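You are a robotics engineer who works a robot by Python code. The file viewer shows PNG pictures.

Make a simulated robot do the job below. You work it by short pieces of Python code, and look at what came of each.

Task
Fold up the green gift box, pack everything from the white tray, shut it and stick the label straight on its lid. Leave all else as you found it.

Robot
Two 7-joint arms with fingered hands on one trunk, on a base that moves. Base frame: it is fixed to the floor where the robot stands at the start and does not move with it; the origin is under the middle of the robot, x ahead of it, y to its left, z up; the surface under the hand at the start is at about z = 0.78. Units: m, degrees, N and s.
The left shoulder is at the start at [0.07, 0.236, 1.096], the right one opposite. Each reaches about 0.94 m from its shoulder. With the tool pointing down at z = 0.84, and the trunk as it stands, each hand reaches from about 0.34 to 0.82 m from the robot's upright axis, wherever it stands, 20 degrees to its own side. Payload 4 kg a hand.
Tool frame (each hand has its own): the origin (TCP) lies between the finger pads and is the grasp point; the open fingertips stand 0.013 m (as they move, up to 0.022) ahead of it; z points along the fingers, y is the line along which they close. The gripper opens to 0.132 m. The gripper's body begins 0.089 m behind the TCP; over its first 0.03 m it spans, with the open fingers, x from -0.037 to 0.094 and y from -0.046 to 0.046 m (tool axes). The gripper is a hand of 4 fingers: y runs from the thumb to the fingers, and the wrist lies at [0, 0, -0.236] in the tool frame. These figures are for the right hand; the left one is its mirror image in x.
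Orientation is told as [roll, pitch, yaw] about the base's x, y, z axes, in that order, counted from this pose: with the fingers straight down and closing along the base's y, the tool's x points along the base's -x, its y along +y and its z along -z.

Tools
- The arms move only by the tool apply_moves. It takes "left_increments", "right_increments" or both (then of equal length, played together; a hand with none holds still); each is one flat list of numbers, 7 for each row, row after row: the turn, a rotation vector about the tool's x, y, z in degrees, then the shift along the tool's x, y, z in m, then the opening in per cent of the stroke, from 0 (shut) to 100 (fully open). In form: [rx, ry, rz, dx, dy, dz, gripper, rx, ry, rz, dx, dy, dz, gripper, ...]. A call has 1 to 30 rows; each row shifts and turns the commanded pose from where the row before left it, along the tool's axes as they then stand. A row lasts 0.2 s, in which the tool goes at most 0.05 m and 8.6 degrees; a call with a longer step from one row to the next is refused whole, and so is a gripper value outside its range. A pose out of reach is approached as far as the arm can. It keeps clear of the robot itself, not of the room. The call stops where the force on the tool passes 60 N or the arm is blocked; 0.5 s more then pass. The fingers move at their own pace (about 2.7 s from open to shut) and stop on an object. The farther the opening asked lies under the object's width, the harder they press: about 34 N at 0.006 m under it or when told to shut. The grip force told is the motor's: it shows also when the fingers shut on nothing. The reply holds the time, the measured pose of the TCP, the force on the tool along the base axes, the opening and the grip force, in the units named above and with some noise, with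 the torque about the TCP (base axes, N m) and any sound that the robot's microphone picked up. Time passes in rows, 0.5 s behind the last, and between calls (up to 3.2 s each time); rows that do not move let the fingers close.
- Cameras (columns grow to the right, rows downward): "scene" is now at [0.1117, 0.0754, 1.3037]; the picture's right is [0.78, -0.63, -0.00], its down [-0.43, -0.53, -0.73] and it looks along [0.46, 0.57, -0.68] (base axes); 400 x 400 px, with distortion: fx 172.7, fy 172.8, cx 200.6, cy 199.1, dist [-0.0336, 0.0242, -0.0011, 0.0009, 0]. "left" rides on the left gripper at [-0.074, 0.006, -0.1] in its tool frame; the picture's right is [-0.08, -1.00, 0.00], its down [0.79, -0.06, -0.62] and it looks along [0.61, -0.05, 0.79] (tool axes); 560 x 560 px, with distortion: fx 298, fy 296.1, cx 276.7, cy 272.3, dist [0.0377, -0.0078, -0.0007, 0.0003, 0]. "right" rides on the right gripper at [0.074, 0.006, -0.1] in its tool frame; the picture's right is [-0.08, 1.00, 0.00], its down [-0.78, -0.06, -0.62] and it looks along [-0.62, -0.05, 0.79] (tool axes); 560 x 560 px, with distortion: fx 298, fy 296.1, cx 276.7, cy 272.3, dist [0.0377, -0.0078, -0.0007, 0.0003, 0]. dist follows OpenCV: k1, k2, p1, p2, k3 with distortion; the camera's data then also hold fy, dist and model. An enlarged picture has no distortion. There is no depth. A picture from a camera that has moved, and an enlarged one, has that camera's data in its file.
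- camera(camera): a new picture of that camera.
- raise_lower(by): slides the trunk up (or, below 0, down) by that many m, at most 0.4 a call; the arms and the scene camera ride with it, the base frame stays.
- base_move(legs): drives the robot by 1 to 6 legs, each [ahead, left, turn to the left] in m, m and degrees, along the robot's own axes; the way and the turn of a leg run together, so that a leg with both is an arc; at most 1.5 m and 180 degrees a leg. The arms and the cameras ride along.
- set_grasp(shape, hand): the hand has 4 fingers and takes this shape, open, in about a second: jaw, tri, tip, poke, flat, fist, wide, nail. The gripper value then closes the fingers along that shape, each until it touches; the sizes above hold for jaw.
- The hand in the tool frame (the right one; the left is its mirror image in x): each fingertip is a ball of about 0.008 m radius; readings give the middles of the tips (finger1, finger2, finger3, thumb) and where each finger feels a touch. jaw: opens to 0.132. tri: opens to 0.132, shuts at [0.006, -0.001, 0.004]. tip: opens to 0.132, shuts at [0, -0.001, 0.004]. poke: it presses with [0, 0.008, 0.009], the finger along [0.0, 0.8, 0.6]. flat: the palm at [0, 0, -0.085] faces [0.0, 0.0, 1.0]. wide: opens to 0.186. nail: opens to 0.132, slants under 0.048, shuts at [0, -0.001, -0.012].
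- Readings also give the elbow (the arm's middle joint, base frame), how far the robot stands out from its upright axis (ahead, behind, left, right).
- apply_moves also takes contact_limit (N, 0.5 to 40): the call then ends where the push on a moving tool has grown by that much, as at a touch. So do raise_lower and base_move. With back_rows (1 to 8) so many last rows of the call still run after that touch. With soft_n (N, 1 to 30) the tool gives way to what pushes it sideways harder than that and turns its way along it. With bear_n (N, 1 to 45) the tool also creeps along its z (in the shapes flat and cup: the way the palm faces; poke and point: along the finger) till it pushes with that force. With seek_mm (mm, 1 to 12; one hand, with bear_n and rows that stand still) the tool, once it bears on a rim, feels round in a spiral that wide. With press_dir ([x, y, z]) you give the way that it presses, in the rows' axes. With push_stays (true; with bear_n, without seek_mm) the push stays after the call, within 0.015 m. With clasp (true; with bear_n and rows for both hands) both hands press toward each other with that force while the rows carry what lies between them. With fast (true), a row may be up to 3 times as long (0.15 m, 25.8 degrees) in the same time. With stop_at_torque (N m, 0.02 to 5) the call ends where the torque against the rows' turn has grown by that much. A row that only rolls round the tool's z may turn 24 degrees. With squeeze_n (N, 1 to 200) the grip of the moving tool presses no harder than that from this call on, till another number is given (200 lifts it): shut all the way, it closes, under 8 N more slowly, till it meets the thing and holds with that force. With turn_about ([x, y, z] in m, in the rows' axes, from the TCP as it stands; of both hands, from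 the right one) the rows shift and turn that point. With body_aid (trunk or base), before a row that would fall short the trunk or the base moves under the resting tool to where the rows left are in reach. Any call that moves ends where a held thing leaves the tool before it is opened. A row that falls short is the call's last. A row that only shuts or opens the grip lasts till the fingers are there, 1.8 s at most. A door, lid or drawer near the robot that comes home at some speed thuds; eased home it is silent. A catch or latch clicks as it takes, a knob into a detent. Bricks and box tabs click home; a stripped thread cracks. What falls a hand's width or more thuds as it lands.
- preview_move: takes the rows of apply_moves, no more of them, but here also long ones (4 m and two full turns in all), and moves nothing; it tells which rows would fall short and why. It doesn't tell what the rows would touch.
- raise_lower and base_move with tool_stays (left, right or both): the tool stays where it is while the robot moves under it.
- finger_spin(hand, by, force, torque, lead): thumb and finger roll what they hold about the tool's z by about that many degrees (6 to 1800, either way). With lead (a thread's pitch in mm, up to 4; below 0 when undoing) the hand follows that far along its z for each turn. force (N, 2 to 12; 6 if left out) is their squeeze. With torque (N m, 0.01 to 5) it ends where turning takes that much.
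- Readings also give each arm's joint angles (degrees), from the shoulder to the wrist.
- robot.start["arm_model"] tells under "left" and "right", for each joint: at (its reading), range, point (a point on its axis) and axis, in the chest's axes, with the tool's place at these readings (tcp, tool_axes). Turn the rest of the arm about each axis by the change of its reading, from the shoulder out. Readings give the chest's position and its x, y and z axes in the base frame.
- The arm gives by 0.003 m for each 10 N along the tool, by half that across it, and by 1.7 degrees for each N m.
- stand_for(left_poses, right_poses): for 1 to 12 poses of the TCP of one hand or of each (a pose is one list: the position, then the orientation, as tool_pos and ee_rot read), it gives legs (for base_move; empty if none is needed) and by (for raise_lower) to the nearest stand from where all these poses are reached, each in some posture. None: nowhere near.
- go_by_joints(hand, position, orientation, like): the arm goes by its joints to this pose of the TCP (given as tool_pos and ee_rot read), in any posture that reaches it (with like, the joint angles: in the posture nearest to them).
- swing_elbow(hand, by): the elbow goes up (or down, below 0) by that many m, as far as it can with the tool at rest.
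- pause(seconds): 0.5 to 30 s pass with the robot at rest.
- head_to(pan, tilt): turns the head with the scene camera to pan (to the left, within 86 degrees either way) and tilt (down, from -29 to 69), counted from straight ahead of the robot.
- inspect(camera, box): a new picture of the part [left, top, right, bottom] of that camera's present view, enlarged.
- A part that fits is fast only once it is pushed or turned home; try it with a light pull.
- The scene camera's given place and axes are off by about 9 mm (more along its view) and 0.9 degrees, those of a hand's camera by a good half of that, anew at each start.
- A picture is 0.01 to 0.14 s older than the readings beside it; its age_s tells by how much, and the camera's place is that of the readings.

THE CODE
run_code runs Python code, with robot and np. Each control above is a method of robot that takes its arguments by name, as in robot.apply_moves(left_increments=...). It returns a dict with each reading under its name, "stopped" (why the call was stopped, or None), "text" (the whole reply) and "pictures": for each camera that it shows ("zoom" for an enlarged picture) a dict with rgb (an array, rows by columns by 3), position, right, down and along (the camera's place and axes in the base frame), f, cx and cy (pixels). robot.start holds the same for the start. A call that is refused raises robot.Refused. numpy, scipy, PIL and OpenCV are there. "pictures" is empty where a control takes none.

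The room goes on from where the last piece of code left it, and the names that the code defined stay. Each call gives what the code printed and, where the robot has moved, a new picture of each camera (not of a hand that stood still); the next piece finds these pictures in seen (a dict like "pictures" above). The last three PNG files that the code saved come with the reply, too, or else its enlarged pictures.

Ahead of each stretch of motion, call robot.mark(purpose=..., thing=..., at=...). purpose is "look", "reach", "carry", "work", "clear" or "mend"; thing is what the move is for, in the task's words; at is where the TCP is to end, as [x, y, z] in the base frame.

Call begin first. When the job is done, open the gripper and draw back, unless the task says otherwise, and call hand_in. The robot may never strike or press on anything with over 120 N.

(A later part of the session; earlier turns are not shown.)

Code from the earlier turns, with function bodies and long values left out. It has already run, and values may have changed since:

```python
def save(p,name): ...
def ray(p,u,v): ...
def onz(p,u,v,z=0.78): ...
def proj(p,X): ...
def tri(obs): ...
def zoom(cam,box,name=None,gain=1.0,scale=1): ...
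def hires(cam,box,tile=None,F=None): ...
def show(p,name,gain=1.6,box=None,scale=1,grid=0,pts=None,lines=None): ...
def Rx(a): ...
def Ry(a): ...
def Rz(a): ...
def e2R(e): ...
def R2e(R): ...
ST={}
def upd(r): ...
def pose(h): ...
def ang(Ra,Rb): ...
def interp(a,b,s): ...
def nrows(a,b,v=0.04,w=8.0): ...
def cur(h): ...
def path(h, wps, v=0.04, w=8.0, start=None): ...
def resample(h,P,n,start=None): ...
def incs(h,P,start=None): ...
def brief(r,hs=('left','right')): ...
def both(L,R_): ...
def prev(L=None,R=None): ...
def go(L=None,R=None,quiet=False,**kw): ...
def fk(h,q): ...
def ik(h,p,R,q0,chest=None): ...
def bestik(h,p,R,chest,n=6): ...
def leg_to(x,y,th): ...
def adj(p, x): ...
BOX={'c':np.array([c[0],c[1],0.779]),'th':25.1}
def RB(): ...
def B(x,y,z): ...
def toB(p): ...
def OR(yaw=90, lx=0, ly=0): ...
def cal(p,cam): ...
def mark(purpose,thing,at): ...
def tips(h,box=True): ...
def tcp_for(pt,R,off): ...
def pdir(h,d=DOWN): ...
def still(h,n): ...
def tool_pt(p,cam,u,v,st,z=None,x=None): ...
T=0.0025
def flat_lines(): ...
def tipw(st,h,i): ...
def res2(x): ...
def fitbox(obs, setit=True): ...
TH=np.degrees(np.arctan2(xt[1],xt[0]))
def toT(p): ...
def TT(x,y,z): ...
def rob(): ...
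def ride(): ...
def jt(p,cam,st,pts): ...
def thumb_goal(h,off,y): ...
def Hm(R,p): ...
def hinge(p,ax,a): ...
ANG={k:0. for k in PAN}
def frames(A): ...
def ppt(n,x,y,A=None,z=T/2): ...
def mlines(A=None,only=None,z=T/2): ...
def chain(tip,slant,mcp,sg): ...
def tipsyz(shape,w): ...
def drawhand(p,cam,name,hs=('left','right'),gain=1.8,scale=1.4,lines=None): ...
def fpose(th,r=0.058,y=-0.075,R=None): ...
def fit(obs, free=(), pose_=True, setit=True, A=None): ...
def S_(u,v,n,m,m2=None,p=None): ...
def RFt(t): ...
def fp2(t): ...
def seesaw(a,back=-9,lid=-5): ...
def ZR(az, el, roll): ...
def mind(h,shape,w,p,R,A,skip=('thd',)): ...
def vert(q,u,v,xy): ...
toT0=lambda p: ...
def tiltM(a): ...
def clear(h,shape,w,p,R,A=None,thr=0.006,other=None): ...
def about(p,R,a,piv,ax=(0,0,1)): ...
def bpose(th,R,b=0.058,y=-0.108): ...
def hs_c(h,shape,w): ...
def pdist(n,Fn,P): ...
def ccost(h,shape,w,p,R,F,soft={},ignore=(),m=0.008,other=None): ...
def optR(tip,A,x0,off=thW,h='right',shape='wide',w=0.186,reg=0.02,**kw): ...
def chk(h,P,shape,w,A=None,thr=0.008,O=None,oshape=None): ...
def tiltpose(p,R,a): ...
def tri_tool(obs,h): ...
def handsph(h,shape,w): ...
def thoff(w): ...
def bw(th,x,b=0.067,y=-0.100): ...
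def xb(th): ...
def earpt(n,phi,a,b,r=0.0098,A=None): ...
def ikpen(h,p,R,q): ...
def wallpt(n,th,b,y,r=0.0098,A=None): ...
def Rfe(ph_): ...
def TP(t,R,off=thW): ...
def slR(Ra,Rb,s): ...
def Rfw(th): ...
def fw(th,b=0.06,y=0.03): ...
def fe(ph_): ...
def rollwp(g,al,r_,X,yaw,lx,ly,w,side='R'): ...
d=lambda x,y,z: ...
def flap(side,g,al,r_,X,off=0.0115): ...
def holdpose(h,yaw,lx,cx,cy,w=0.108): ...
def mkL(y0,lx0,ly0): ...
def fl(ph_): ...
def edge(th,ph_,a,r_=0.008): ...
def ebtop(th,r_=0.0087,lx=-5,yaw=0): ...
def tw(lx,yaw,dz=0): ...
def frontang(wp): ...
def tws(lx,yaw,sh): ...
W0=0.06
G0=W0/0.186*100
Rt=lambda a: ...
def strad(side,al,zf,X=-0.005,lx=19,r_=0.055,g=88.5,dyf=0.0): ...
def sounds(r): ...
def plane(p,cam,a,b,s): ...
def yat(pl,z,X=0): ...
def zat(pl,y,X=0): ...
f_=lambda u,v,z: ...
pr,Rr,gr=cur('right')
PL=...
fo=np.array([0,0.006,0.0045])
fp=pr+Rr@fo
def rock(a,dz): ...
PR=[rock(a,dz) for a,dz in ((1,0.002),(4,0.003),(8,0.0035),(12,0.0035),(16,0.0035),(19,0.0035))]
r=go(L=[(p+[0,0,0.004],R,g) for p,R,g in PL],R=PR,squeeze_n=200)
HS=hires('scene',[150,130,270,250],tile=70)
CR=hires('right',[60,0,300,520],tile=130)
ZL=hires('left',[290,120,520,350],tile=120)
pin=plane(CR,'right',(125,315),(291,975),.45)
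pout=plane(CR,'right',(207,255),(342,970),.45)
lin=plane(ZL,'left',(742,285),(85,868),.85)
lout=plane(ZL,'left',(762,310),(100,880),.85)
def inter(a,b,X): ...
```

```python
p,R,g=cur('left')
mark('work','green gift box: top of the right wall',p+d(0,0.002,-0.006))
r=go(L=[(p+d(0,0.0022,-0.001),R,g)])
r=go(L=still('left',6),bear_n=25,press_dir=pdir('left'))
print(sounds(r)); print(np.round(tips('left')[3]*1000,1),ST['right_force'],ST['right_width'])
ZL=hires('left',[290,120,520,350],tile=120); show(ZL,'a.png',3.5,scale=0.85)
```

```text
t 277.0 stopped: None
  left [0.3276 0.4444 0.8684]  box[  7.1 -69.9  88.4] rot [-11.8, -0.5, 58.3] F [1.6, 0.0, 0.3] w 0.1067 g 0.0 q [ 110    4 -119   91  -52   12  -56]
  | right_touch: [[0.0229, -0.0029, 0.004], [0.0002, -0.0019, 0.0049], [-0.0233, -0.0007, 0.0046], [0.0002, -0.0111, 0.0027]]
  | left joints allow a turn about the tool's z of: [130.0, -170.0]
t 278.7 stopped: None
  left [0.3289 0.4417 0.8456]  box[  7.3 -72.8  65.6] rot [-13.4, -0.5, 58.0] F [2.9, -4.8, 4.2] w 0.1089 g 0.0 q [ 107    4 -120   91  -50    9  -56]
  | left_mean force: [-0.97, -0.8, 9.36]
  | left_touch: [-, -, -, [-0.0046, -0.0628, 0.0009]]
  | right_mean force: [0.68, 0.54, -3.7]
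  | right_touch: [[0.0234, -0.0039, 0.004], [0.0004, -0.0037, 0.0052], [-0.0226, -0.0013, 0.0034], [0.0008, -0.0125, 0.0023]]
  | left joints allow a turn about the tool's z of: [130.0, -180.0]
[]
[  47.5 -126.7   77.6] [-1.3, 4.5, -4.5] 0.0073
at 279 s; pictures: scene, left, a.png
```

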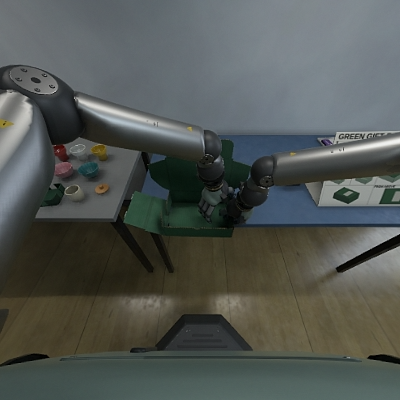

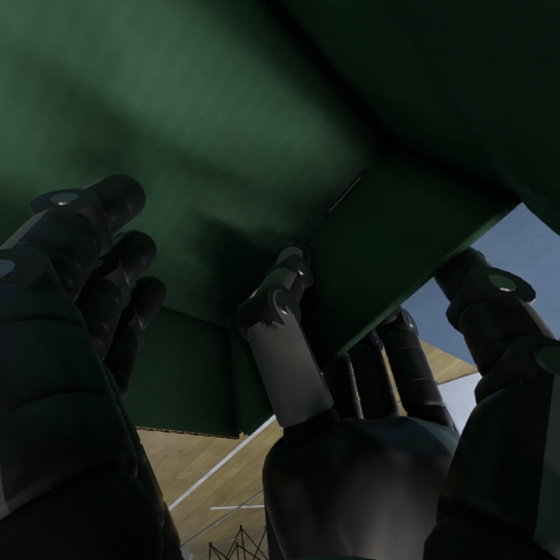

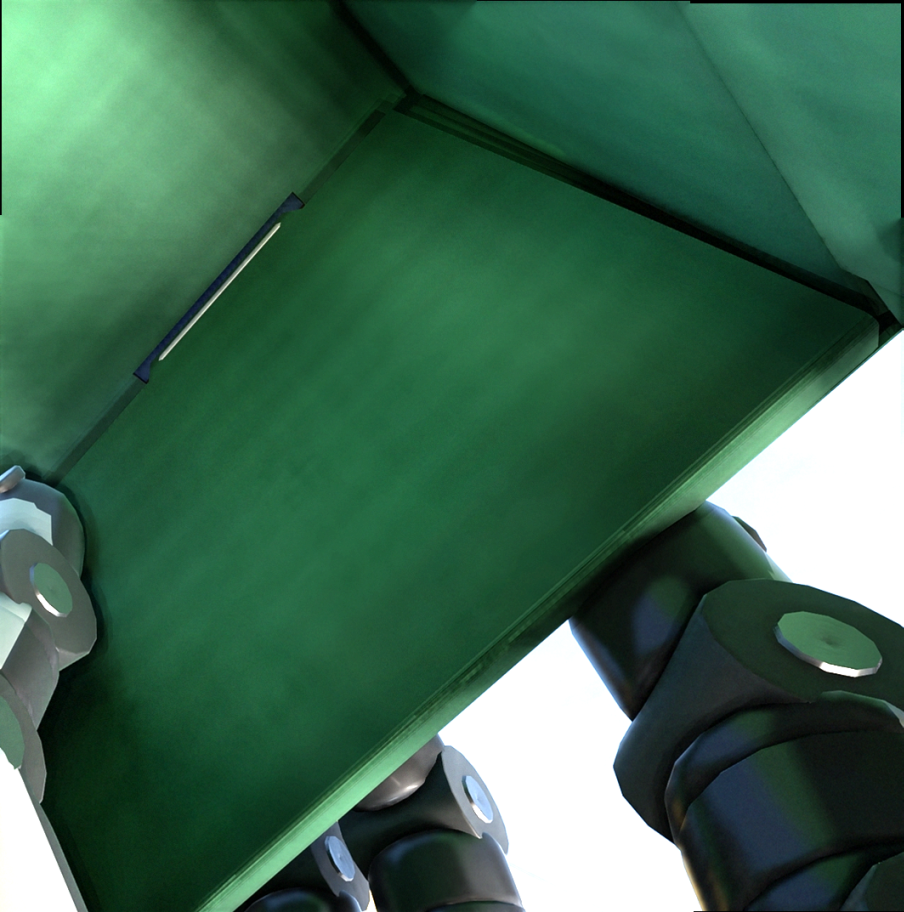

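```python
p,R,g=cur('left'); thk=np.array([0,-0.0635,0.004])
for yaw,lx,ly in ((38,10,0),(38,9,3),(45,8,2)):
    Rk=OR(yaw,lx,ly); tk=B(0.047,-0.113,0.099)
    print(yaw,lx,ly,clear('left','wide',0.108,TP(tk+[0,0,-0.008],Rk,thk),Rk,ANG,0.012,('right','wide',0.008,*pose('right'))))
Rk=OR(38,10,1)
PL=path('left',[(p+d(0,-0.002,0.008),R,g,1),(p+d(0,-0.001,0.024),R,g,1),(TP(B(0.047,-0.113,0.101),Rk,thk),Rk,g,2)])
mark('mend','green gift box: top of the right wall',PL[-1][0])
r=go(L=PL)
r=go(R=still('right',1),squeeze_n=18,quiet=True)
print(np.round(tips('left')[3]*1000,1),ST['right_force'],ST['right_width'],ST['right_grasp_force'])
CR=hires('right',[60,0,300,520],tile=130); show(CR,'b.png',3.2,scale=0.45)
ZL=hires('left',[290,120,520,350],tile=120); show(ZL,'a.png',3.5,scale=0.85)
```

```text
38 10 0 ['lid~cam 12', 'ebR~thd 11', 'outR~thd 5', 'spR~thd -1', 'inR~thd -1', 'HANDS blk~wrist -9']
38 9 3 ['lid~cam 10', 'ebR~thd 11', 'outR~thd 5', 'spR~thd -1', 'inR~thd -1', 'HANDS blk~wrist -15']
45 8 2 ['ebR~thd 11', 'outR~thd 5', 'spR~thd -1', 'inR~thd -1', 'HANDS blk~wrist -22']
t 280.0 stopped: None
  left [0.3261 0.4542 0.8746]  box[  9.1 -60.2  94.6] rot [-4.1, -8.8, 59.6] F [0.0, 0.2, 0.3] w 0.1053 g 0.1 q [ 112   -4 -120   86  -62   15  -54]
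  | right_touch: [[0.0231, -0.0042, 0.0045], [-0.0001, -0.0032, 0.005], [-0.0237, -0.0009, 0.0054], [0.0001, -0.0122, 0.0017]]
  | left joints allow a turn about the tool's z of: [130.0, -160.0]
[  49.5 -109.8   95.1] [-0.6, 0.5, -0.3] 0.0083 20.1
at 281 s; pictures: scene, left, b.png, a.png
```

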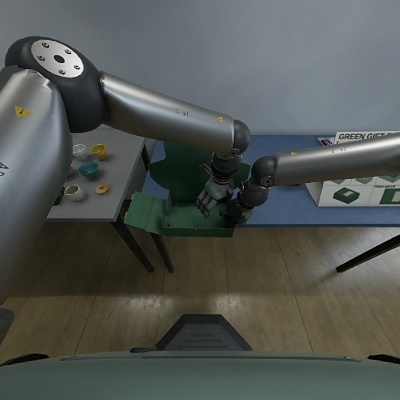

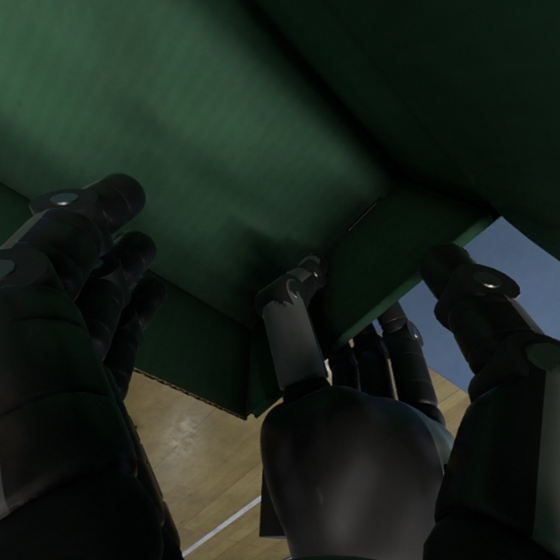

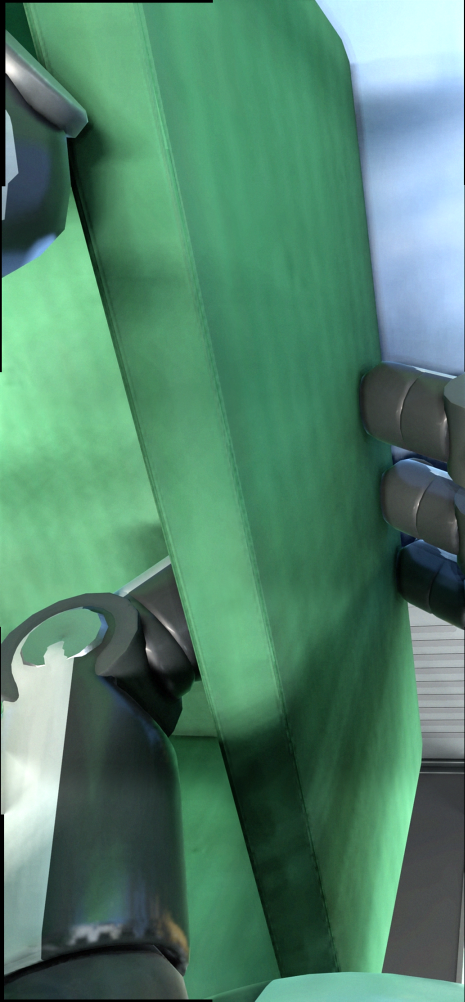

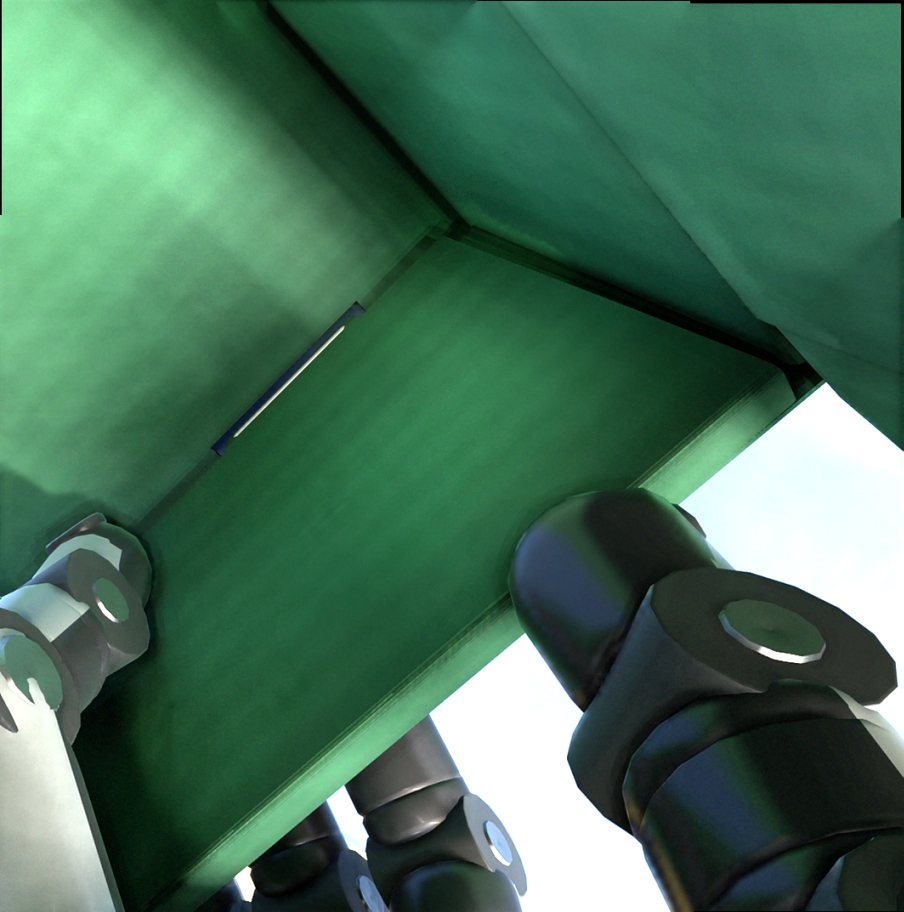

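```python
pin=plane(CR,'right',(30,5),(286,975),.45); pout=plane(CR,'right',(143,5),(339,970),.45)
lin=plane(ZL,'left',(782,372),(150,910),.85); lout=plane(ZL,'left',(815,388),(205,910),.85)
for X in (-0.05,0,0.05): print(X,np.round(inter(pin,lin,X)*1000,1),np.round(inter(pout,lout,X)*1000,1))
p,R=pose('left'); print(np.round(tips('left')[3]*1000,1),[np.round(toB(p+R@np.array([x,-0.0698,0.013]))*1000,1) for x in (-0.006,0.006)])
HS=hires('scene',[200,130,290,230],tile=70); drawhand(HS,'scene','a.png',scale=1.6,hs=(),lines=[])
```

```text
-0.05 [-115.1   84.7] [-123.1   83.2]
0 [-114.2   85. ] [-122.1   82.7]
0.05 [-113.2   85.3] [-121.1   82.2]
[  49.5 -109.8   95.1] [array([  59.2, -110.5,   87.7]), array([  50. , -118. ,   85.9])]
at 281 s; pictures: a.png
```

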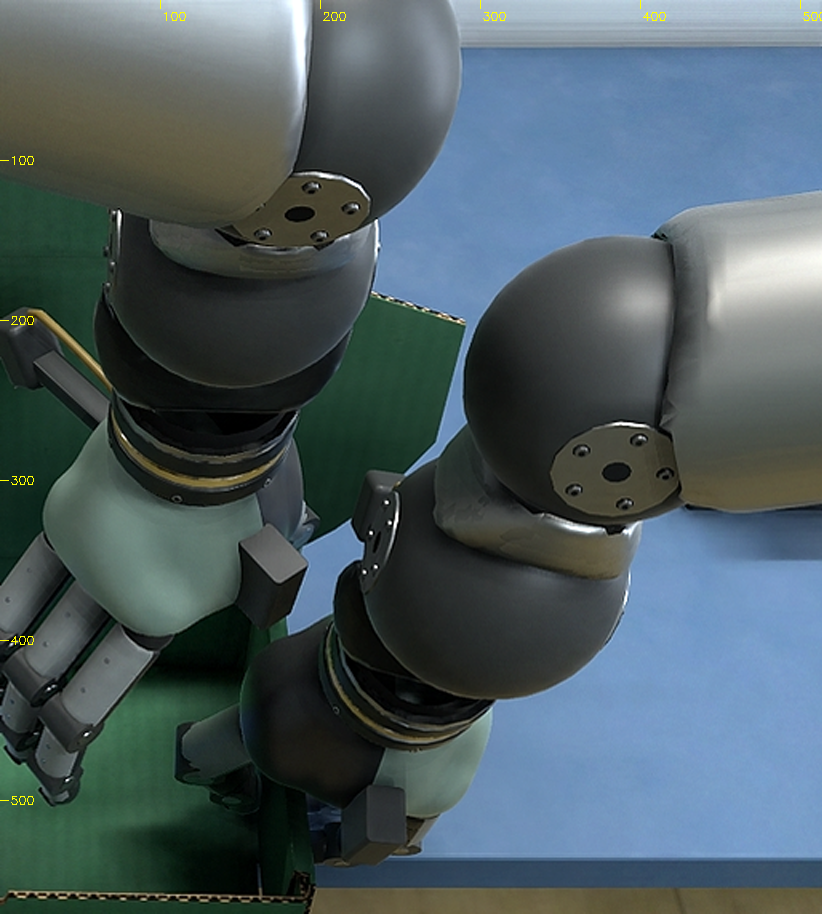

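```python
mark('work','green gift box: top of the right wall',p+d(0,0,-0.005))
r=go(L=still('left',5),bear_n=22,press_dir=pdir('left'))
print(sounds(r)); print(np.round(tips('left')[3]*1000,1),ST['right_force'],ST['right_width'])
ZL=hires('left',[290,120,520,350],tile=120); show(ZL,'a.png',3.5,scale=0.85)
```

```text
t 282.2 stopped: None
  left [0.3254 0.4526 0.8647]  box[  7.9 -61.4  84.7] rot [-6.3, -8.8, 59.5] F [-5.0, 1.0, 18.0] w 0.1078 g 0.1 q [ 111   -3 -120   87  -60   12  -53]
  | left_mean force: [-2.66, 0.52, 11.22]
  | left_touch: [-, -, -, [-0.0005, -0.0713, 0.0101]]
  | right_mean force: [0.87, -0.08, -2.07]
  | right_touch: [[0.0234, -0.0031, 0.0052], [0.0008, -0.002, 0.0044], [-0.0232, -0.0021, 0.0037], [-0.0007, -0.0123, 0.0021]]
  | left joints allow a turn about the tool's z of: [130.0, -170.0]
[]
[  50.6 -113.4   88.8] [1.9, -0.1, -2.5] 0.0083
at 282 s; pictures: scene, left, a.png
```

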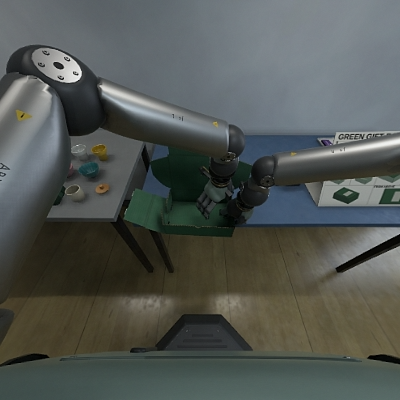

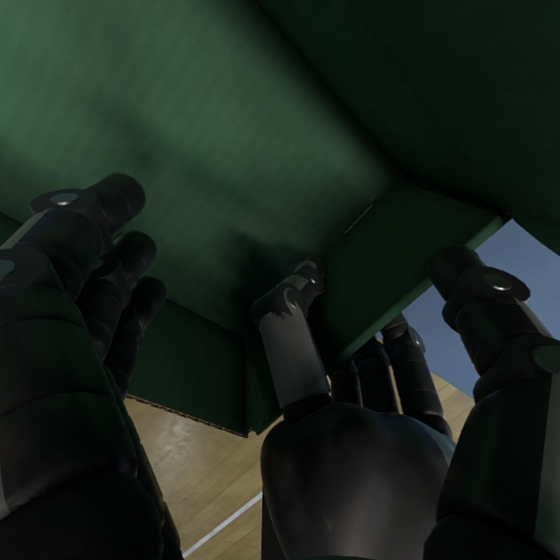

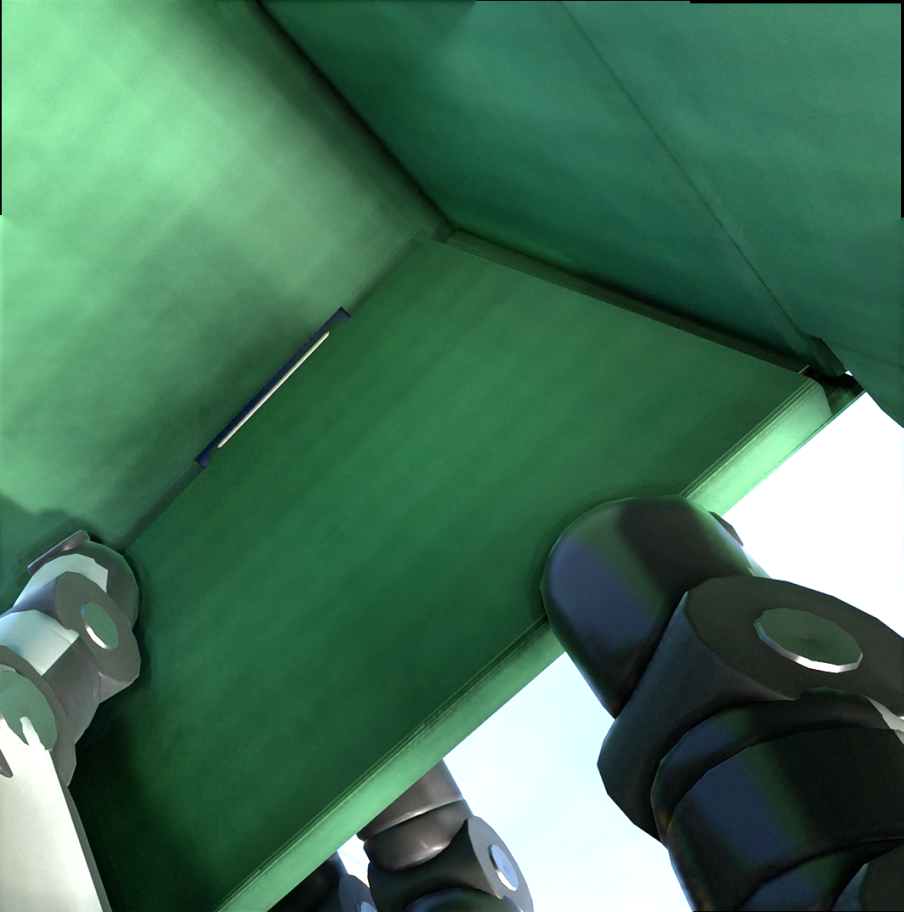

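```python
r=go(L=still('left',6),bear_n=36,press_dir=pdir('left'))
print(sounds(r)); print(r['text'][-400:]); print(np.round(tips('left')[3]*1000,1),ST['right_force'],ST['right_width'],ST['left_fingertips'][3])
ZL=hires('left',[290,120,540,370],tile=130); show(ZL,'a.png',3.5,scale=0.85)
```

```text
t 283.9 stopped: None
  left [0.3286 0.4497 0.8599]  box[  9.9 -65.3  79.9] rot [-9.1, -8.6, 59.4] F [-5.7, -3.7, 32.9] w 0.1074 g 0.1 q [ 110   -2 -120   89  -57    8  -53]
  | left_mean force: [-5.94, -1.68, 29.16]
  | left_touch: [-, -, -, [0.0006, -0.0743, 0.0099]]
  | right_mean force: [3.59, 0.18, -3.99]
  | right_touch: [[0.0223, -0.0022, 0.0037], [0.0003, -0.001, 0.0038], [-0.0232, -0.0015, 0.0044], [-0.0005, -0.0124, 0.0032]]
  | left joints allow a turn about the tool's z of: [130.0, -180.0]
  | heard: click, click
['heard: click, click']
ow: [0.299, 0.0699, 1.2247]
left joints allow a turn about the tool's z of: [130.0, -180.0]
trunk travel left (down, up): [-0.661, 0.279]
robot x, y, heading: [-0.2023, 0.2836, 23.1]
stands out: [0.608, 0.288, 0.302, 0.473]
chest position: [-0.202, 0.285, 1.1809]
chest axes: [[0.919, 0.3942, -0.0005], [-0.3942, 0.919, 0.0005], [0.0006, -0.0002, 1.0]]
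head pan, tilt: [0.1, 49.9]
heard: click, click
[  50.9 -119.1   88. ] [3.5, 0.5, -4.6] 0.0077 [0.0004, -0.0681, 0.0026]
at 284 s; pictures: scene, left, a.png
```

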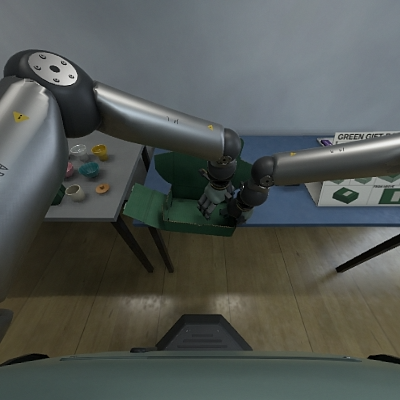

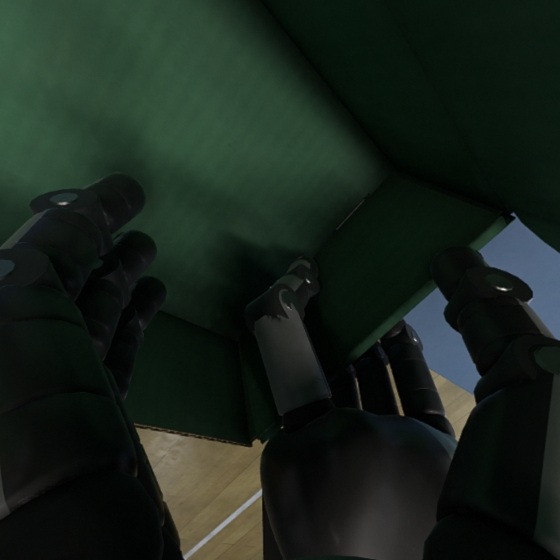

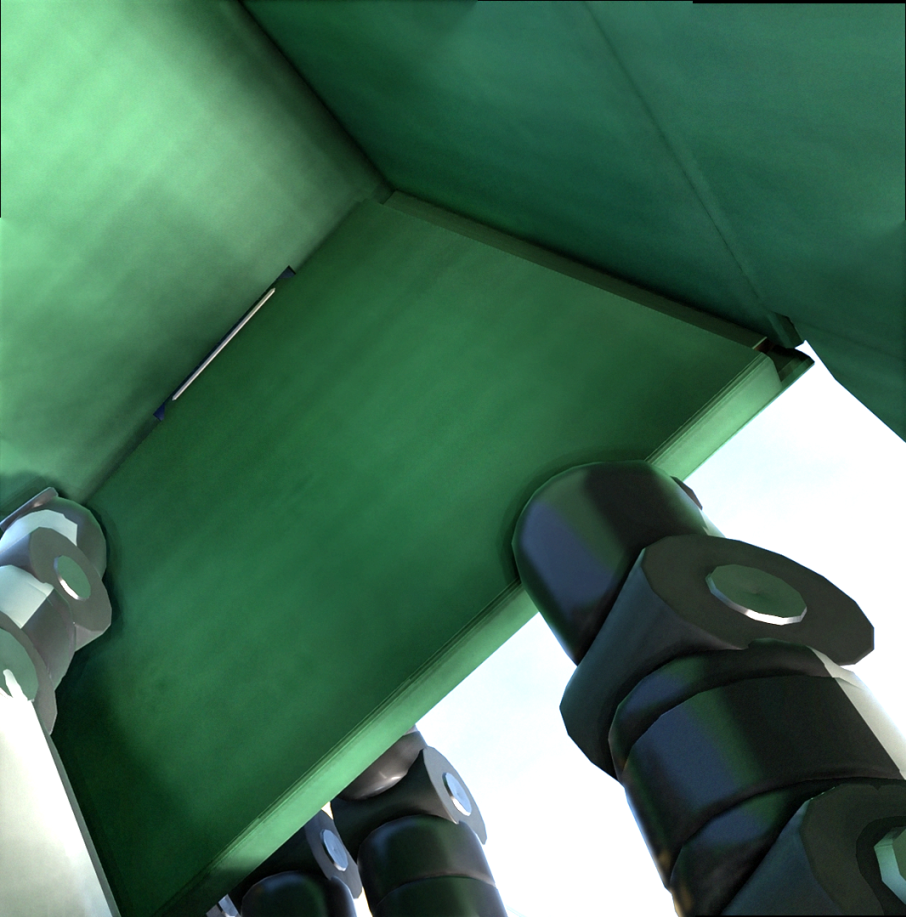

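```python
p,R,g=cur('left')
PL=path('left',[(p+d(0,0.001,0.006),R,g,1),(p+d(0,0.003,0.014),R,g,1),(p+d(-0.002,0.008,0.03),R,g,1),(p+d(-0.008,0.04,0.06),slR(R,OR(20,14,-5),.3),g,1),(p+d(-0.015,0.08,0.075),slR(R,OR(20,14,-5),.6),54,1)])
mark('clear','green gift box: top of the right wall',PL[-1][0])
r=go(L=PL)
print(sounds(r),ST['right_force'],np.round(tips('right')*1000,1))
HS=hires('scene',[115,130,290,250],tile=90); drawhand(HS,'scene','a.png',scale=1.3,hs=(),lines=mlines())
```

```text
t 285.5 stopped: None
  left [0.2885 0.5187 0.9242]  box[ -3.3  13.5 144.2] rot [-4.5, -9.2, 47.9] F [0.3, 0.9, 0.6] w 0.1003 g 0.0 q [ 120   10 -120  101  -60   14  -66]
  | right_touch: [[0.0231, -0.0033, 0.0052], [-0.0008, -0.0027, 0.0048], [-0.0226, -0.0024, 0.0044], [0.0002, -0.012, 0.003]]
  | left joints allow a turn about the tool's z of: [120.0, -240.0]
[] [-0.3, 0.0, -2.2] [[  17.8 -128.9   22.9]
 [  -4.8 -130.1   15.2]
 [ -26.9 -129.3    9. ]
 [  -4.6 -108.1   19.9]]
at 286 s; pictures: scene, left, a.png
```

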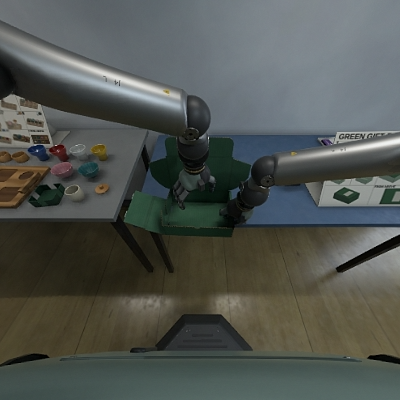

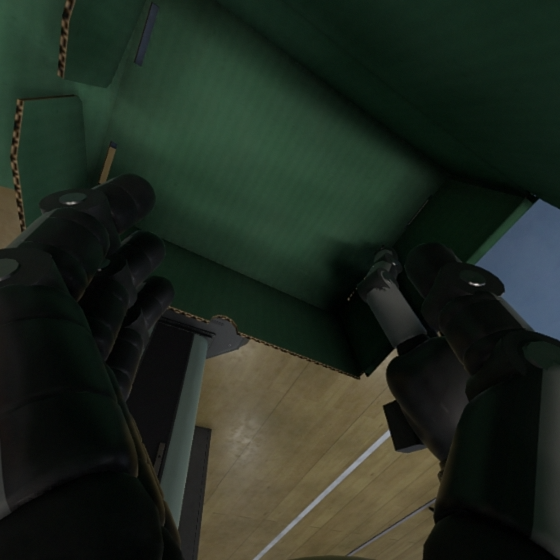

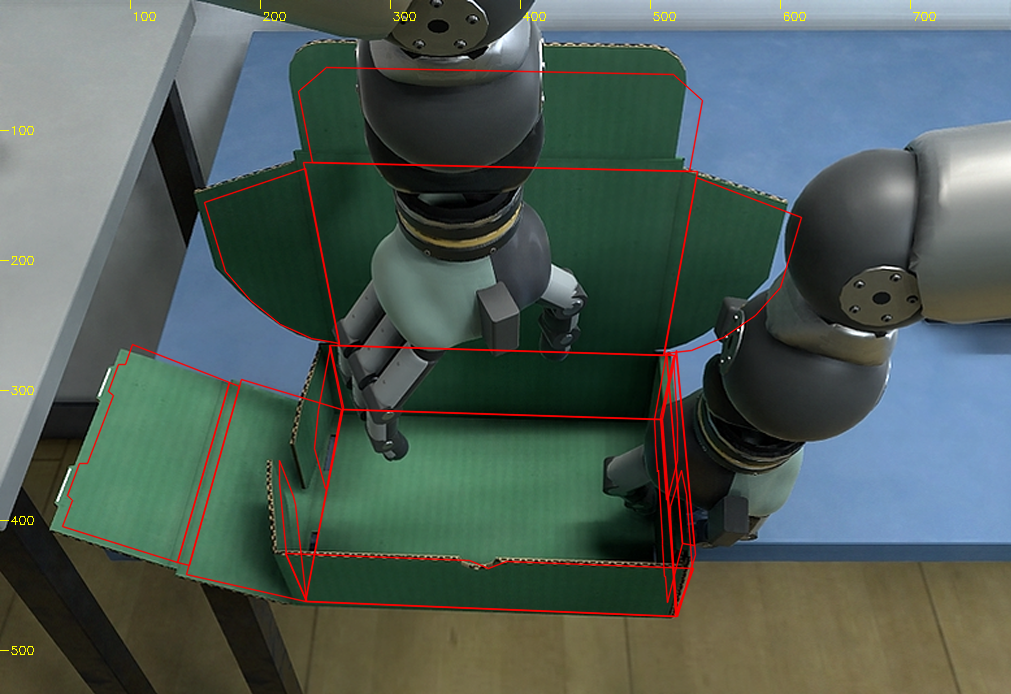

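```python
k=1.3; ANG.update(spR=88,inR=92,outR=90,ebL=80,back=87)
ob=[S_(121,350,'inL',(0.0775,0.285)),S_(51,530,'inL',(-0.0775,0.285)),S_(232,381,'outL',(0.0836,0.2037)),S_(178,575,'outL',(-0.0836,0.2037)),S_(293,604,'floor',(-0.0836,0.124,0)),S_(675,617,'floor',(-0.0836,-0.1255,0)),S_(277,552,'front',(-0.16,0.1235,T/2)),S_(268,461,'efL',(-0.142,0.201,T/2)),S_(292,441,'ebL',(0.142,0.201,T/2)),S_(304,487,'ebL',(0.088,0.2,T/2)),S_(321,343,'back',(0.16,0.1235,T/2)),S_(196,191,'wingL',(0.289,0.183,T/2)),S_(787,201,'wingR',(0.289,-0.183,T/2))]
C0=seen['left']
ob+=[(C0,'left',(19,99),'efL',(-0.142,0.201,T/2)),(C0,'left',(78,96),'efL',(-0.088,0.2,T/2)),(C0,'left',(60,76),'ebL',(0.142,0.201,T/2)),(C0,'left',(108,86),'ebL',(0.088,0.2,T/2))]
fit(ob,free=['front','back','efL','ebL','outL','spL','lid'])
drawhand(HS,'scene','a.png',scale=1.3,hs=(),lines=mlines())
for n,x in (('efL',-0.0865),('ebL',0.0865)):
    q=ppt(n,x,0.197); print(n,np.round(q*1000,1),np.degrees(np.arctan2(q[2]-T/2,q[1]-0.1245)))
```

```text
moved [-1.2  5.8] turned 0.6 table [  31. -271.] -1.9 {'front': 86.2, 'back': 89.1, 'efL': 74.9, 'ebL': 83.7, 'outL': 24.2, 'spL': 0.2, 'lid': -2.4} res [0.8, 1.3, 0.5, 0.5, 3.1, 2.8, 0.4, 2.0, 1.7, 1.8, 1.0, 1.0, 0.8, 0.3, 1.9, 1.4, 3.2]
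efL [-12.5 142.3   8.9] 23.342542982081287
ebL [ 10.1 131.1   5.4] 31.74521786049631
at 286 s; pictures: a.png
```

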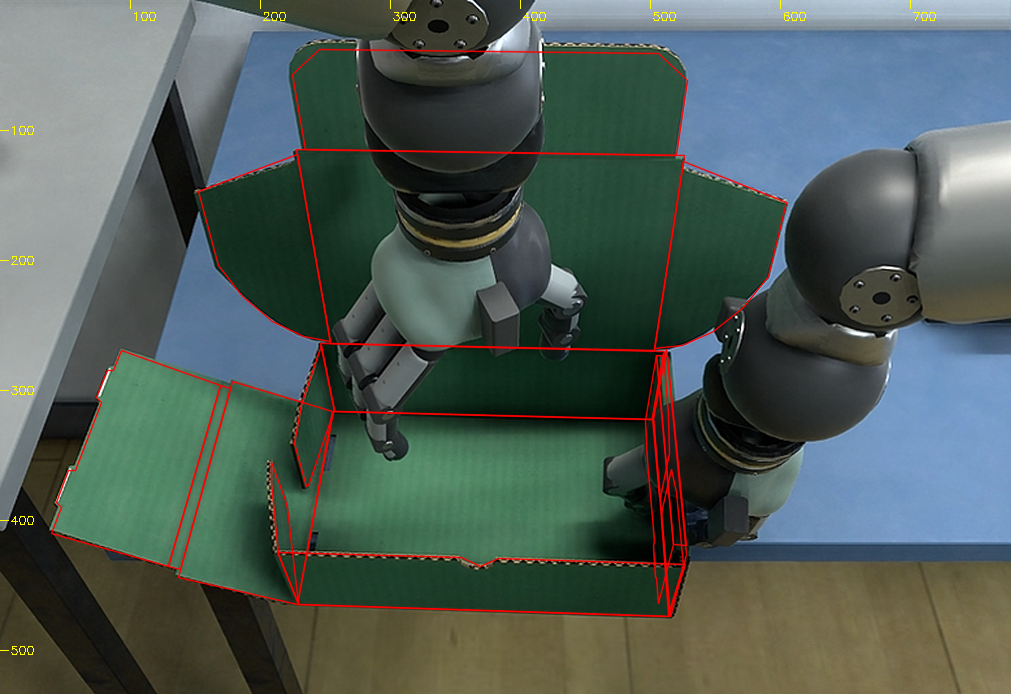

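```python
c0,th0=BOX['c'].copy(),BOX['th']; c1=TT(0.10,-0.39,0.0); c1[2]=0.78; th1=TH
pr,Rr,gr=cur('right'); Rm=Rz(th1-th0); pe=c1+Rm@(pr-c0); Re=Rm@Rr
lift=np.array([0,0,0.004])
ss=(1-np.cos(np.linspace(0,np.pi,9)[1:]))/2
PR=[(pr+lift,Rr,0)]+[(pr+(pe-pr)*s+lift,slR(Rr,Re,s),0) for s in ss]+[(pe+lift*0.2,Re,0)]
BOX['c'],BOX['th']=c1,th1
print('flap tip',ppt('inL',0,0.285))
Rs=OR(0,15,-34); tho=thoff(W0); p0,R0,g0=cur('left')
PL=path('left',[(p0+d(0,0.03,0.005),slR(R0,Rs,.15),50,1),(TP(B(-0.012,0.27,0.135),Rs,tho),slR(R0,Rs,.85),G0,6),(TP(B(-0.005,0.292,0.09),Rs,tho),Rs,G0,2),(TP(B(-0.005,0.292,0.066),Rs,tho),Rs,G0,2)])
print(len(PL),len(PR))
for i,b in enumerate(PL):
    s=([0]+list(ss)+[1]*9)[i]; BOX['c']=c0+(c1-c0)*s; BOX['th']=th0+(th1-th0)*s
    o=clear('left','wide',b[2]/100*0.186,b[0],b[1],ANG,0.012)
    if o: print(i,o)
BOX['c'],BOX['th']=c1,th1
print(clear('right','wide',0.008,PR[-1][0],PR[-1][1],ANG,0.02)); prev(PL,PR);
```

```text
flap tip [0.     0.2679 0.073 ]
11 10
10 ['table~f3d 9']
['floor~thd 7', 'efR~thd -5', 'ebR~thd 2', 'outR~thd -4', 'spR~thp 0', 'inR~thd -9', 'table~f3d 0']
every row is in reach
left fingertips at the last pose, as now bent (base frame): [[0.284, 0.787, 0.798], [0.264, 0.779, 0.791], [0.244, 0.77, 0.786], [0.286, 0.684, 0.855]]
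right fingertips at the last pose, as now bent (base frame): [[0.472, 0.313, 0.805], [0.452, 0.304, 0.798], [0.431, 0.296, 0.791], [0.443, 0.324, 0.801]]
at 286 s; pictures: scene
```

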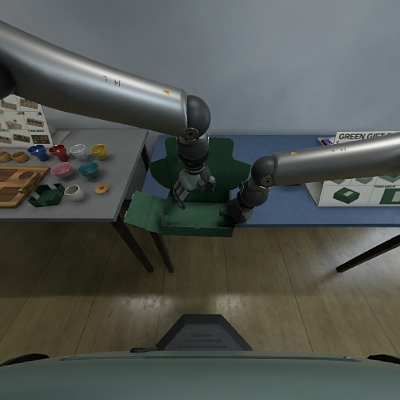

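```python
Rs=OR(0,15,-29)
PL=path('left',[(p0+d(0,0.03,0.005),slR(R0,Rs,.15),50,1),(TP(B(-0.012,0.27,0.14),Rs,tho),slR(R0,Rs,.85),G0,6),(TP(B(-0.005,0.296,0.095),Rs,tho),Rs,G0,2),(TP(B(-0.005,0.296,0.068),Rs,tho),Rs,G0,2)])
mark('carry','green gift box',PR[-1][0])
r=go(L=PL,R=PR,squeeze_n=30)
print(sounds(r),np.round(tips('right')*1000,1),np.round(tips('left')*1000,1))
HS=hires('scene',[140,110,300,240],tile=85); drawhand(HS,'scene','a.png',scale=1.3,hs=(),lines=mlines())
```

```text
t 288.8 stopped: None
  left [0.2713 0.7397 0.8342]  box[ -0.3 337.   54.2] rot [-28.8, -15.1, 23.5] F [0.3, 0.4, 0.4] w 0.0598 g 0.0 q [ 104   53 -125   94  -34   18 -136]
  right [0.4483 0.3075 0.8021]  box[  -7.2 -130.    22.1] rot [-7.1, 16.7, -159.5] F [-0.6, 0.1, -1.5] w 0.007 g 29.8 q [ 102   44 -123  100  -50   -5 -124]
  | right_touch: [[0.023, -0.0029, 0.0055], [0.0004, -0.0022, 0.0055], [-0.0233, -0.0021, 0.0037], [0.0003, -0.0119, 0.0025]]
  | left joints allow a turn about the tool's z of: [40.0, -330.0]
  | right joints allow a turn about the tool's z of: [310.0, -50.0]
[] [[  16.6 -132.3   24.9]
 [  -6.  -133.3   17.2]
 [ -28.2 -132.3   11.1]
 [  -6.7 -112.2   21.6]] [[ 27.6 367.9  38.7]
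 [  5.4 367.6  32.6]
 [-16.3 367.9  25.9]
 [ -4.5 302.7  69.5]]
at 289 s; pictures: scene, right, left, a.png
```

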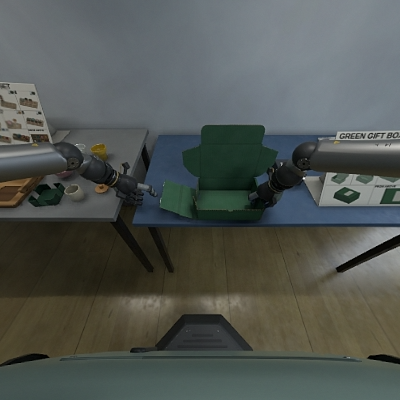

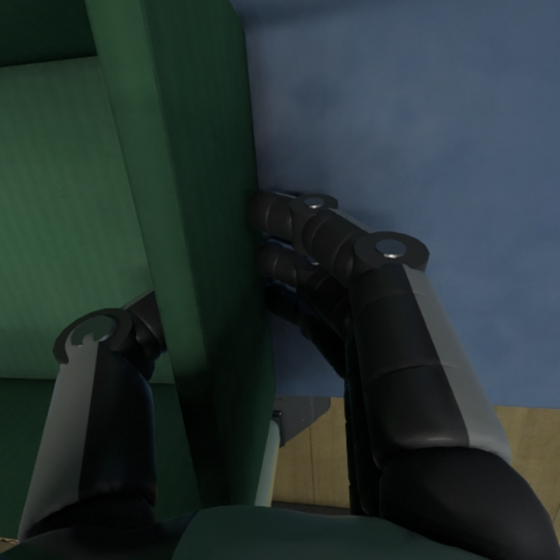

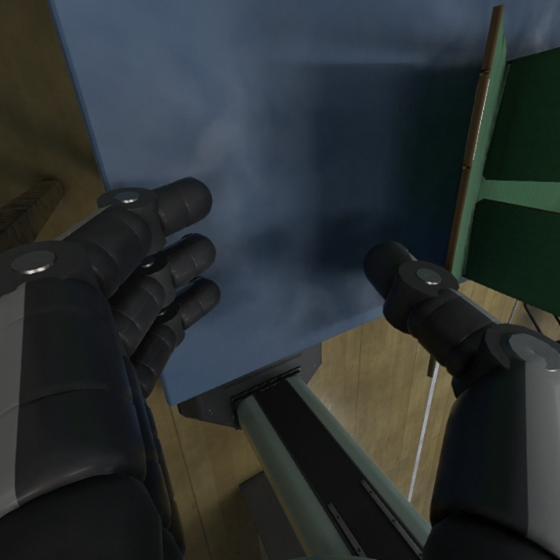

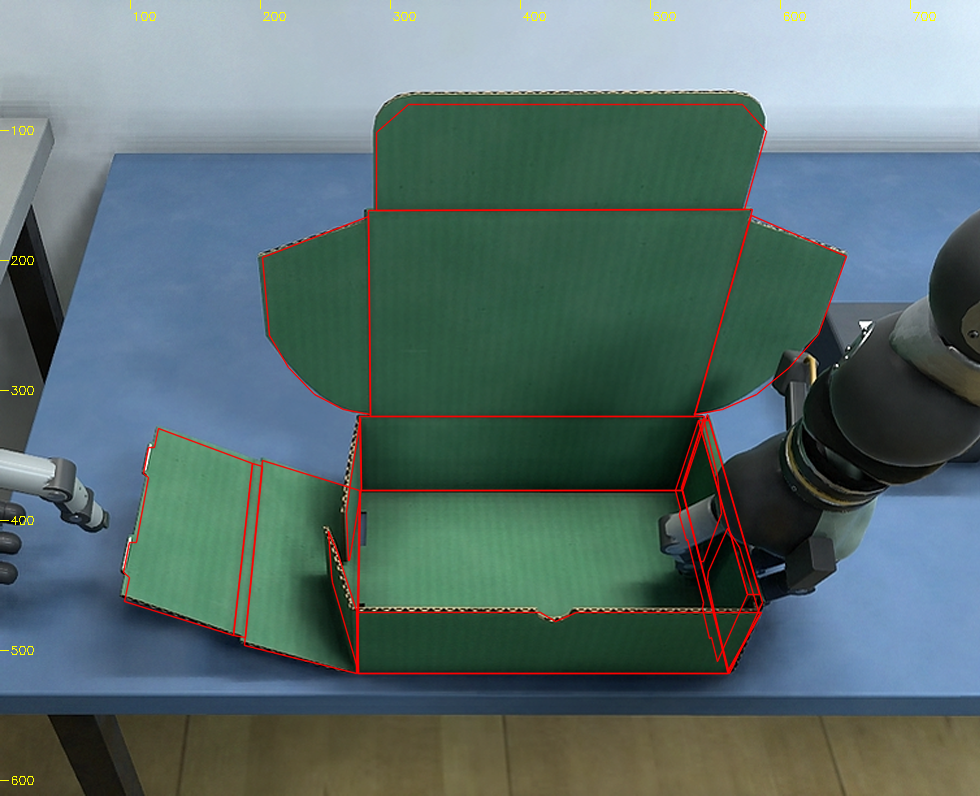

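```python
pr,Rr,gr=cur('right'); Re=OR(180,10,0); the=np.array([0,-0.0595,0.004]); GE=53.5
te=B(-0.031,0.1535,0.058)
PR=path('right',[(pr+d(0,0.002,-0.001),Rr,11,1),(pr+d(0,0.005,0.012),Rr,18,1),(pr+d(0,0.006,0.05),slR(Rr,Re,.3),26,1),(pr+d(-0.004,0.02,0.088),slR(Rr,Re,.6),34,1),(TP(B(-0.03,0.145,0.112),Re,the),Re,GE,5),(TP(B(-0.031,0.155,0.085),Re,the),Re,GE,1),(TP(te,Re,the),Re,GE,2)])
chk('right',PR[1:],'wide',lambda i,b:b[2]/100*0.186,thr=0.006,O=[cur('left')],oshape=('left','wide',0.06))
print(len(PR)); prev(None,PR)
for yaw,lx,cx,cy in ((150,18,0.008,-0.035),(160,20,0.005,-0.04),(145,16,0.005,-0.035)):
    p_,R_,a_,b_=holdpose('right',yaw,lx,cx,cy)
    o=[x for al in (60,90,120) for x in clear('right','wide',0.108,p_,R_,dict(ANG,outL=90,spL=al/2,inL=al/2),0.015,('left','wide',0.06,*strad('L',al,0.06)[0][:2])) if not x.startswith(('floor','table'))]
    print(yaw,lx,np.round(a_*1000),np.round(b_*1000),sorted(set(o)))
```

```text
right 9 ['efL~thd 5']
right 10 ['efL~thd 4']
12
every row is in reach
right fingertips at the last pose, as now bent (base frame): [[0.362, 0.51, 0.842], [0.341, 0.5, 0.838], [0.321, 0.491, 0.834], [0.333, 0.52, 0.839]]
150 18 [51. 12. 12.] [-35. -82.  11.] ['HANDS palm~thp 10', 'ebR~f1d 9', 'efR~f1d 11', 'inR~f1d 2', 'lid~cam 12', 'outR~f1d 10']
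160 20 [39. 14. 12.] [-29. -94.  11.] ['HANDS palm~thp 13', 'ebR~f1d 4', 'efR~f2d 12', 'inR~f1d -2', 'outR~f1d 6']
145 16 [51.  9. 12.] [-41. -79.  11.] ['HANDS palm~thp 14', 'ebR~f1d 12', 'efR~f1d 9', 'inR~f1d 2', 'lid~cam 13', 'outR~f1d 10']
at 289 s; pictures: scene
```

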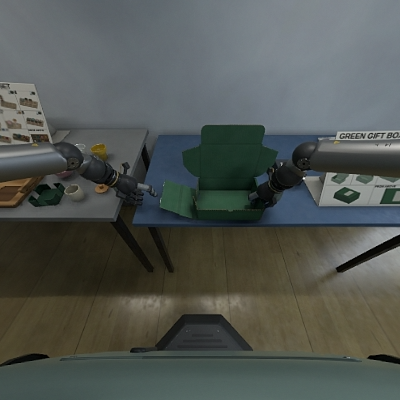

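```python
for yaw,lx,cx,cy in ((140,13,0.003,-0.038),(145,15,0.003,-0.04)):
    p_,R_,a_,b_=holdpose('right',yaw,lx,cx,cy,0.09)
    o=[x for al in (60,90,120) for x in clear('right','wide',0.09,p_,R_,dict(ANG,outL=90,spL=al/2,inL=al/2),0.015,('left','wide',0.06,*strad('L',al,0.06)[0][:2])) if not x.startswith(('floor','table'))]
    print(yaw,lx,np.round(a_*1000),np.round(b_*1000),sorted(set(o)))
Re=OR(176,10,-3); the=np.array([0,-0.0545,0.004]); GE=48.4
te=B(-0.031,0.1535,0.058)
PR=path('right',[(pr+d(0,0.002,-0.001),Rr,11,1),(pr+d(0,0.005,0.012),Rr,18,1),(pr+d(0,0.006,0.05),slR(Rr,Re,.3),26,1),(pr+d(-0.004,0.02,0.088),slR(Rr,Re,.6),33,1),(TP(B(-0.03,0.145,0.112),Re,the),Re,GE,5),(TP(B(-0.031,0.156,0.085),Re,the),Re,GE,1),(TP(te,Re,the),Re,GE,2)])
chk('right',PR[1:],'wide',lambda i,b:b[2]/100*0.186,thr=0.004,O=[cur('left')],oshape=('left','wide',0.06))
mark('reach','green gift box: left front ear',PR[-1][0])
r=go(R=PR,squeeze_n=200)
print(sounds(r),np.round(tips('right')*1000,1))
HS=hires('scene',[140,130,300,240],tile=85); drawhand(HS,'scene','a.png',scale=1.3,hs=(),lines=mlines())
```

```text
140 13 [47. -5. 12.] [-41. -71.  11.] ['efR~f1m 13', 'inR~f1m 6', 'lid~cam 13', 'outR~f1m 14']
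145 15 [44. -3. 12.] [-38. -77.  11.] ['ebR~f1d 12', 'efR~f1m 11', 'inR~f1d 5', 'lid~cam 13', 'outR~f1d 12']
t 292.3 stopped: None
  right [0.3339 0.5074 0.8442]  box[-33.9  98.7  64.2] rot [2.4, 9.9, -160.9] F [0.4, 0.3, 0.3] w 0.0906 g 0.1 q [ 106    4 -118   85  -66    7  -94]
  | right joints allow a turn about the tool's z of: [270.0, -90.0]
[] [[-13.7  44.1  65.2]
 [-37.2  46.1  61.3]
 [-59.1  47.8  57.5]
 [-29.4 153.6  59.1]]
at 292 s; pictures: scene, right, a.png
```

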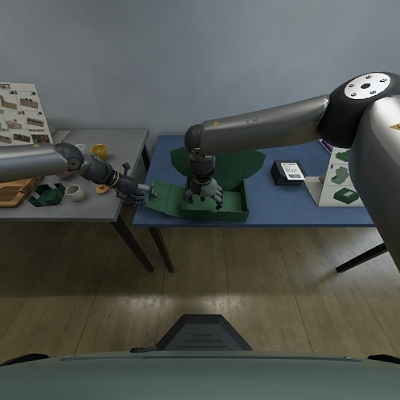

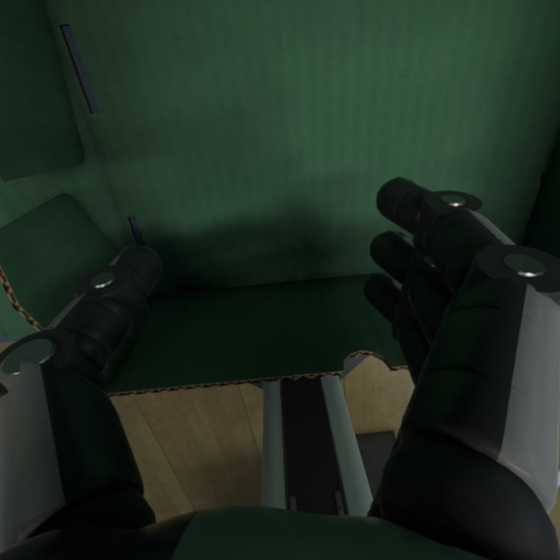

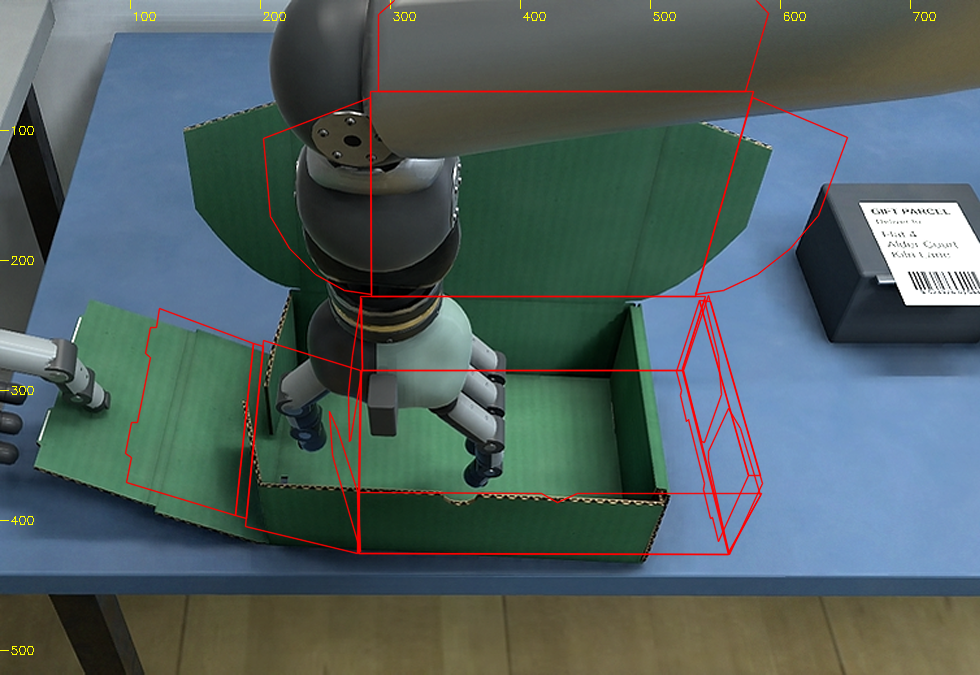

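```python
k=1.3; cprev=BOX['c'].copy(); thprev=BOX['th']
BOX['c']=BOX['c']+d(0,0.055,0); ANG['outL']=18
ob=[S_(90,301,'inL',(0.0775,0.285)),S_(34,467,'inL',(-0.0775,0.285)),S_(197,329,'outL',(0.0836,0.2037)),S_(156,511,'outL',(-0.0836,0.2037)),S_(265,543,'floor',(-0.0836,0.124,0)),S_(643,561,'floor',(-0.0836,-0.1255,0)),S_(261,485,'front',(-0.16,0.1235,T/2)),S_(244,402,'efL',(-0.142,0.201,T/2)),S_(272,434,'ebL',(0.088,0.2,T/2)),S_(291,289,'back',(0.16,0.1235,T/2)),S_(184,129,'wingL',(0.289,0.183,T/2)),S_(771,147,'wingR',(0.289,-0.183,T/2))]
fit(ob,free=['front','back','efL','ebL','outL','spL','lid'])
drawhand(HS,'scene','a.png',scale=1.3,hs=(),lines=mlines())
pr,Rr=pose('right'); wr=toB(pr+Rr@np.array([0,0,-0.236])); el=toB(np.array(ST['right_elbow'])); print('wrist',wr,'elbow',el,ST['left_force'],ST.get('left_touch'),np.round(tips('left')*1000),np.round(tips('right')*1000))
ch=(np.array(ST['chest position']),np.array(ST['chest axes']).T)
CL=robot.camera(camera='left')['pictures']['left']; show(CL,'b.png',2.2,scale=1.5)
```

```text
moved [1.1 0.3] turned -3.0 table [ 101. -335.] -3.0 {'front': 84.5, 'back': 89.4, 'efL': 73.8, 'ebL': 82.5, 'outL': 23.1, 'spL': -4.1, 'lid': -2.1} res [0.8, 0.7, 0.5, 0.3, 3.6, 0.8, 0.8, 0.3, 0.3, 0.5, 0.7, 0.7]
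wrist [-0.0777  0.0521  0.2965] elbow [-0.1935 -0.1914  0.48  ] [0.1, -0.3, 0.2] [None, None, None, [0.0006, -0.0743, 0.0099]] [[ 10. 314.  38.]
 [-12. 312.  32.]
 [-34. 312.  25.]
 [-17. 245.  70.]] [[-14. -12.  65.]
 [-38. -11.  61.]
 [-60. -11.  57.]
 [-36.  97.  59.]]
at 292 s; pictures: a.png, b.png
```

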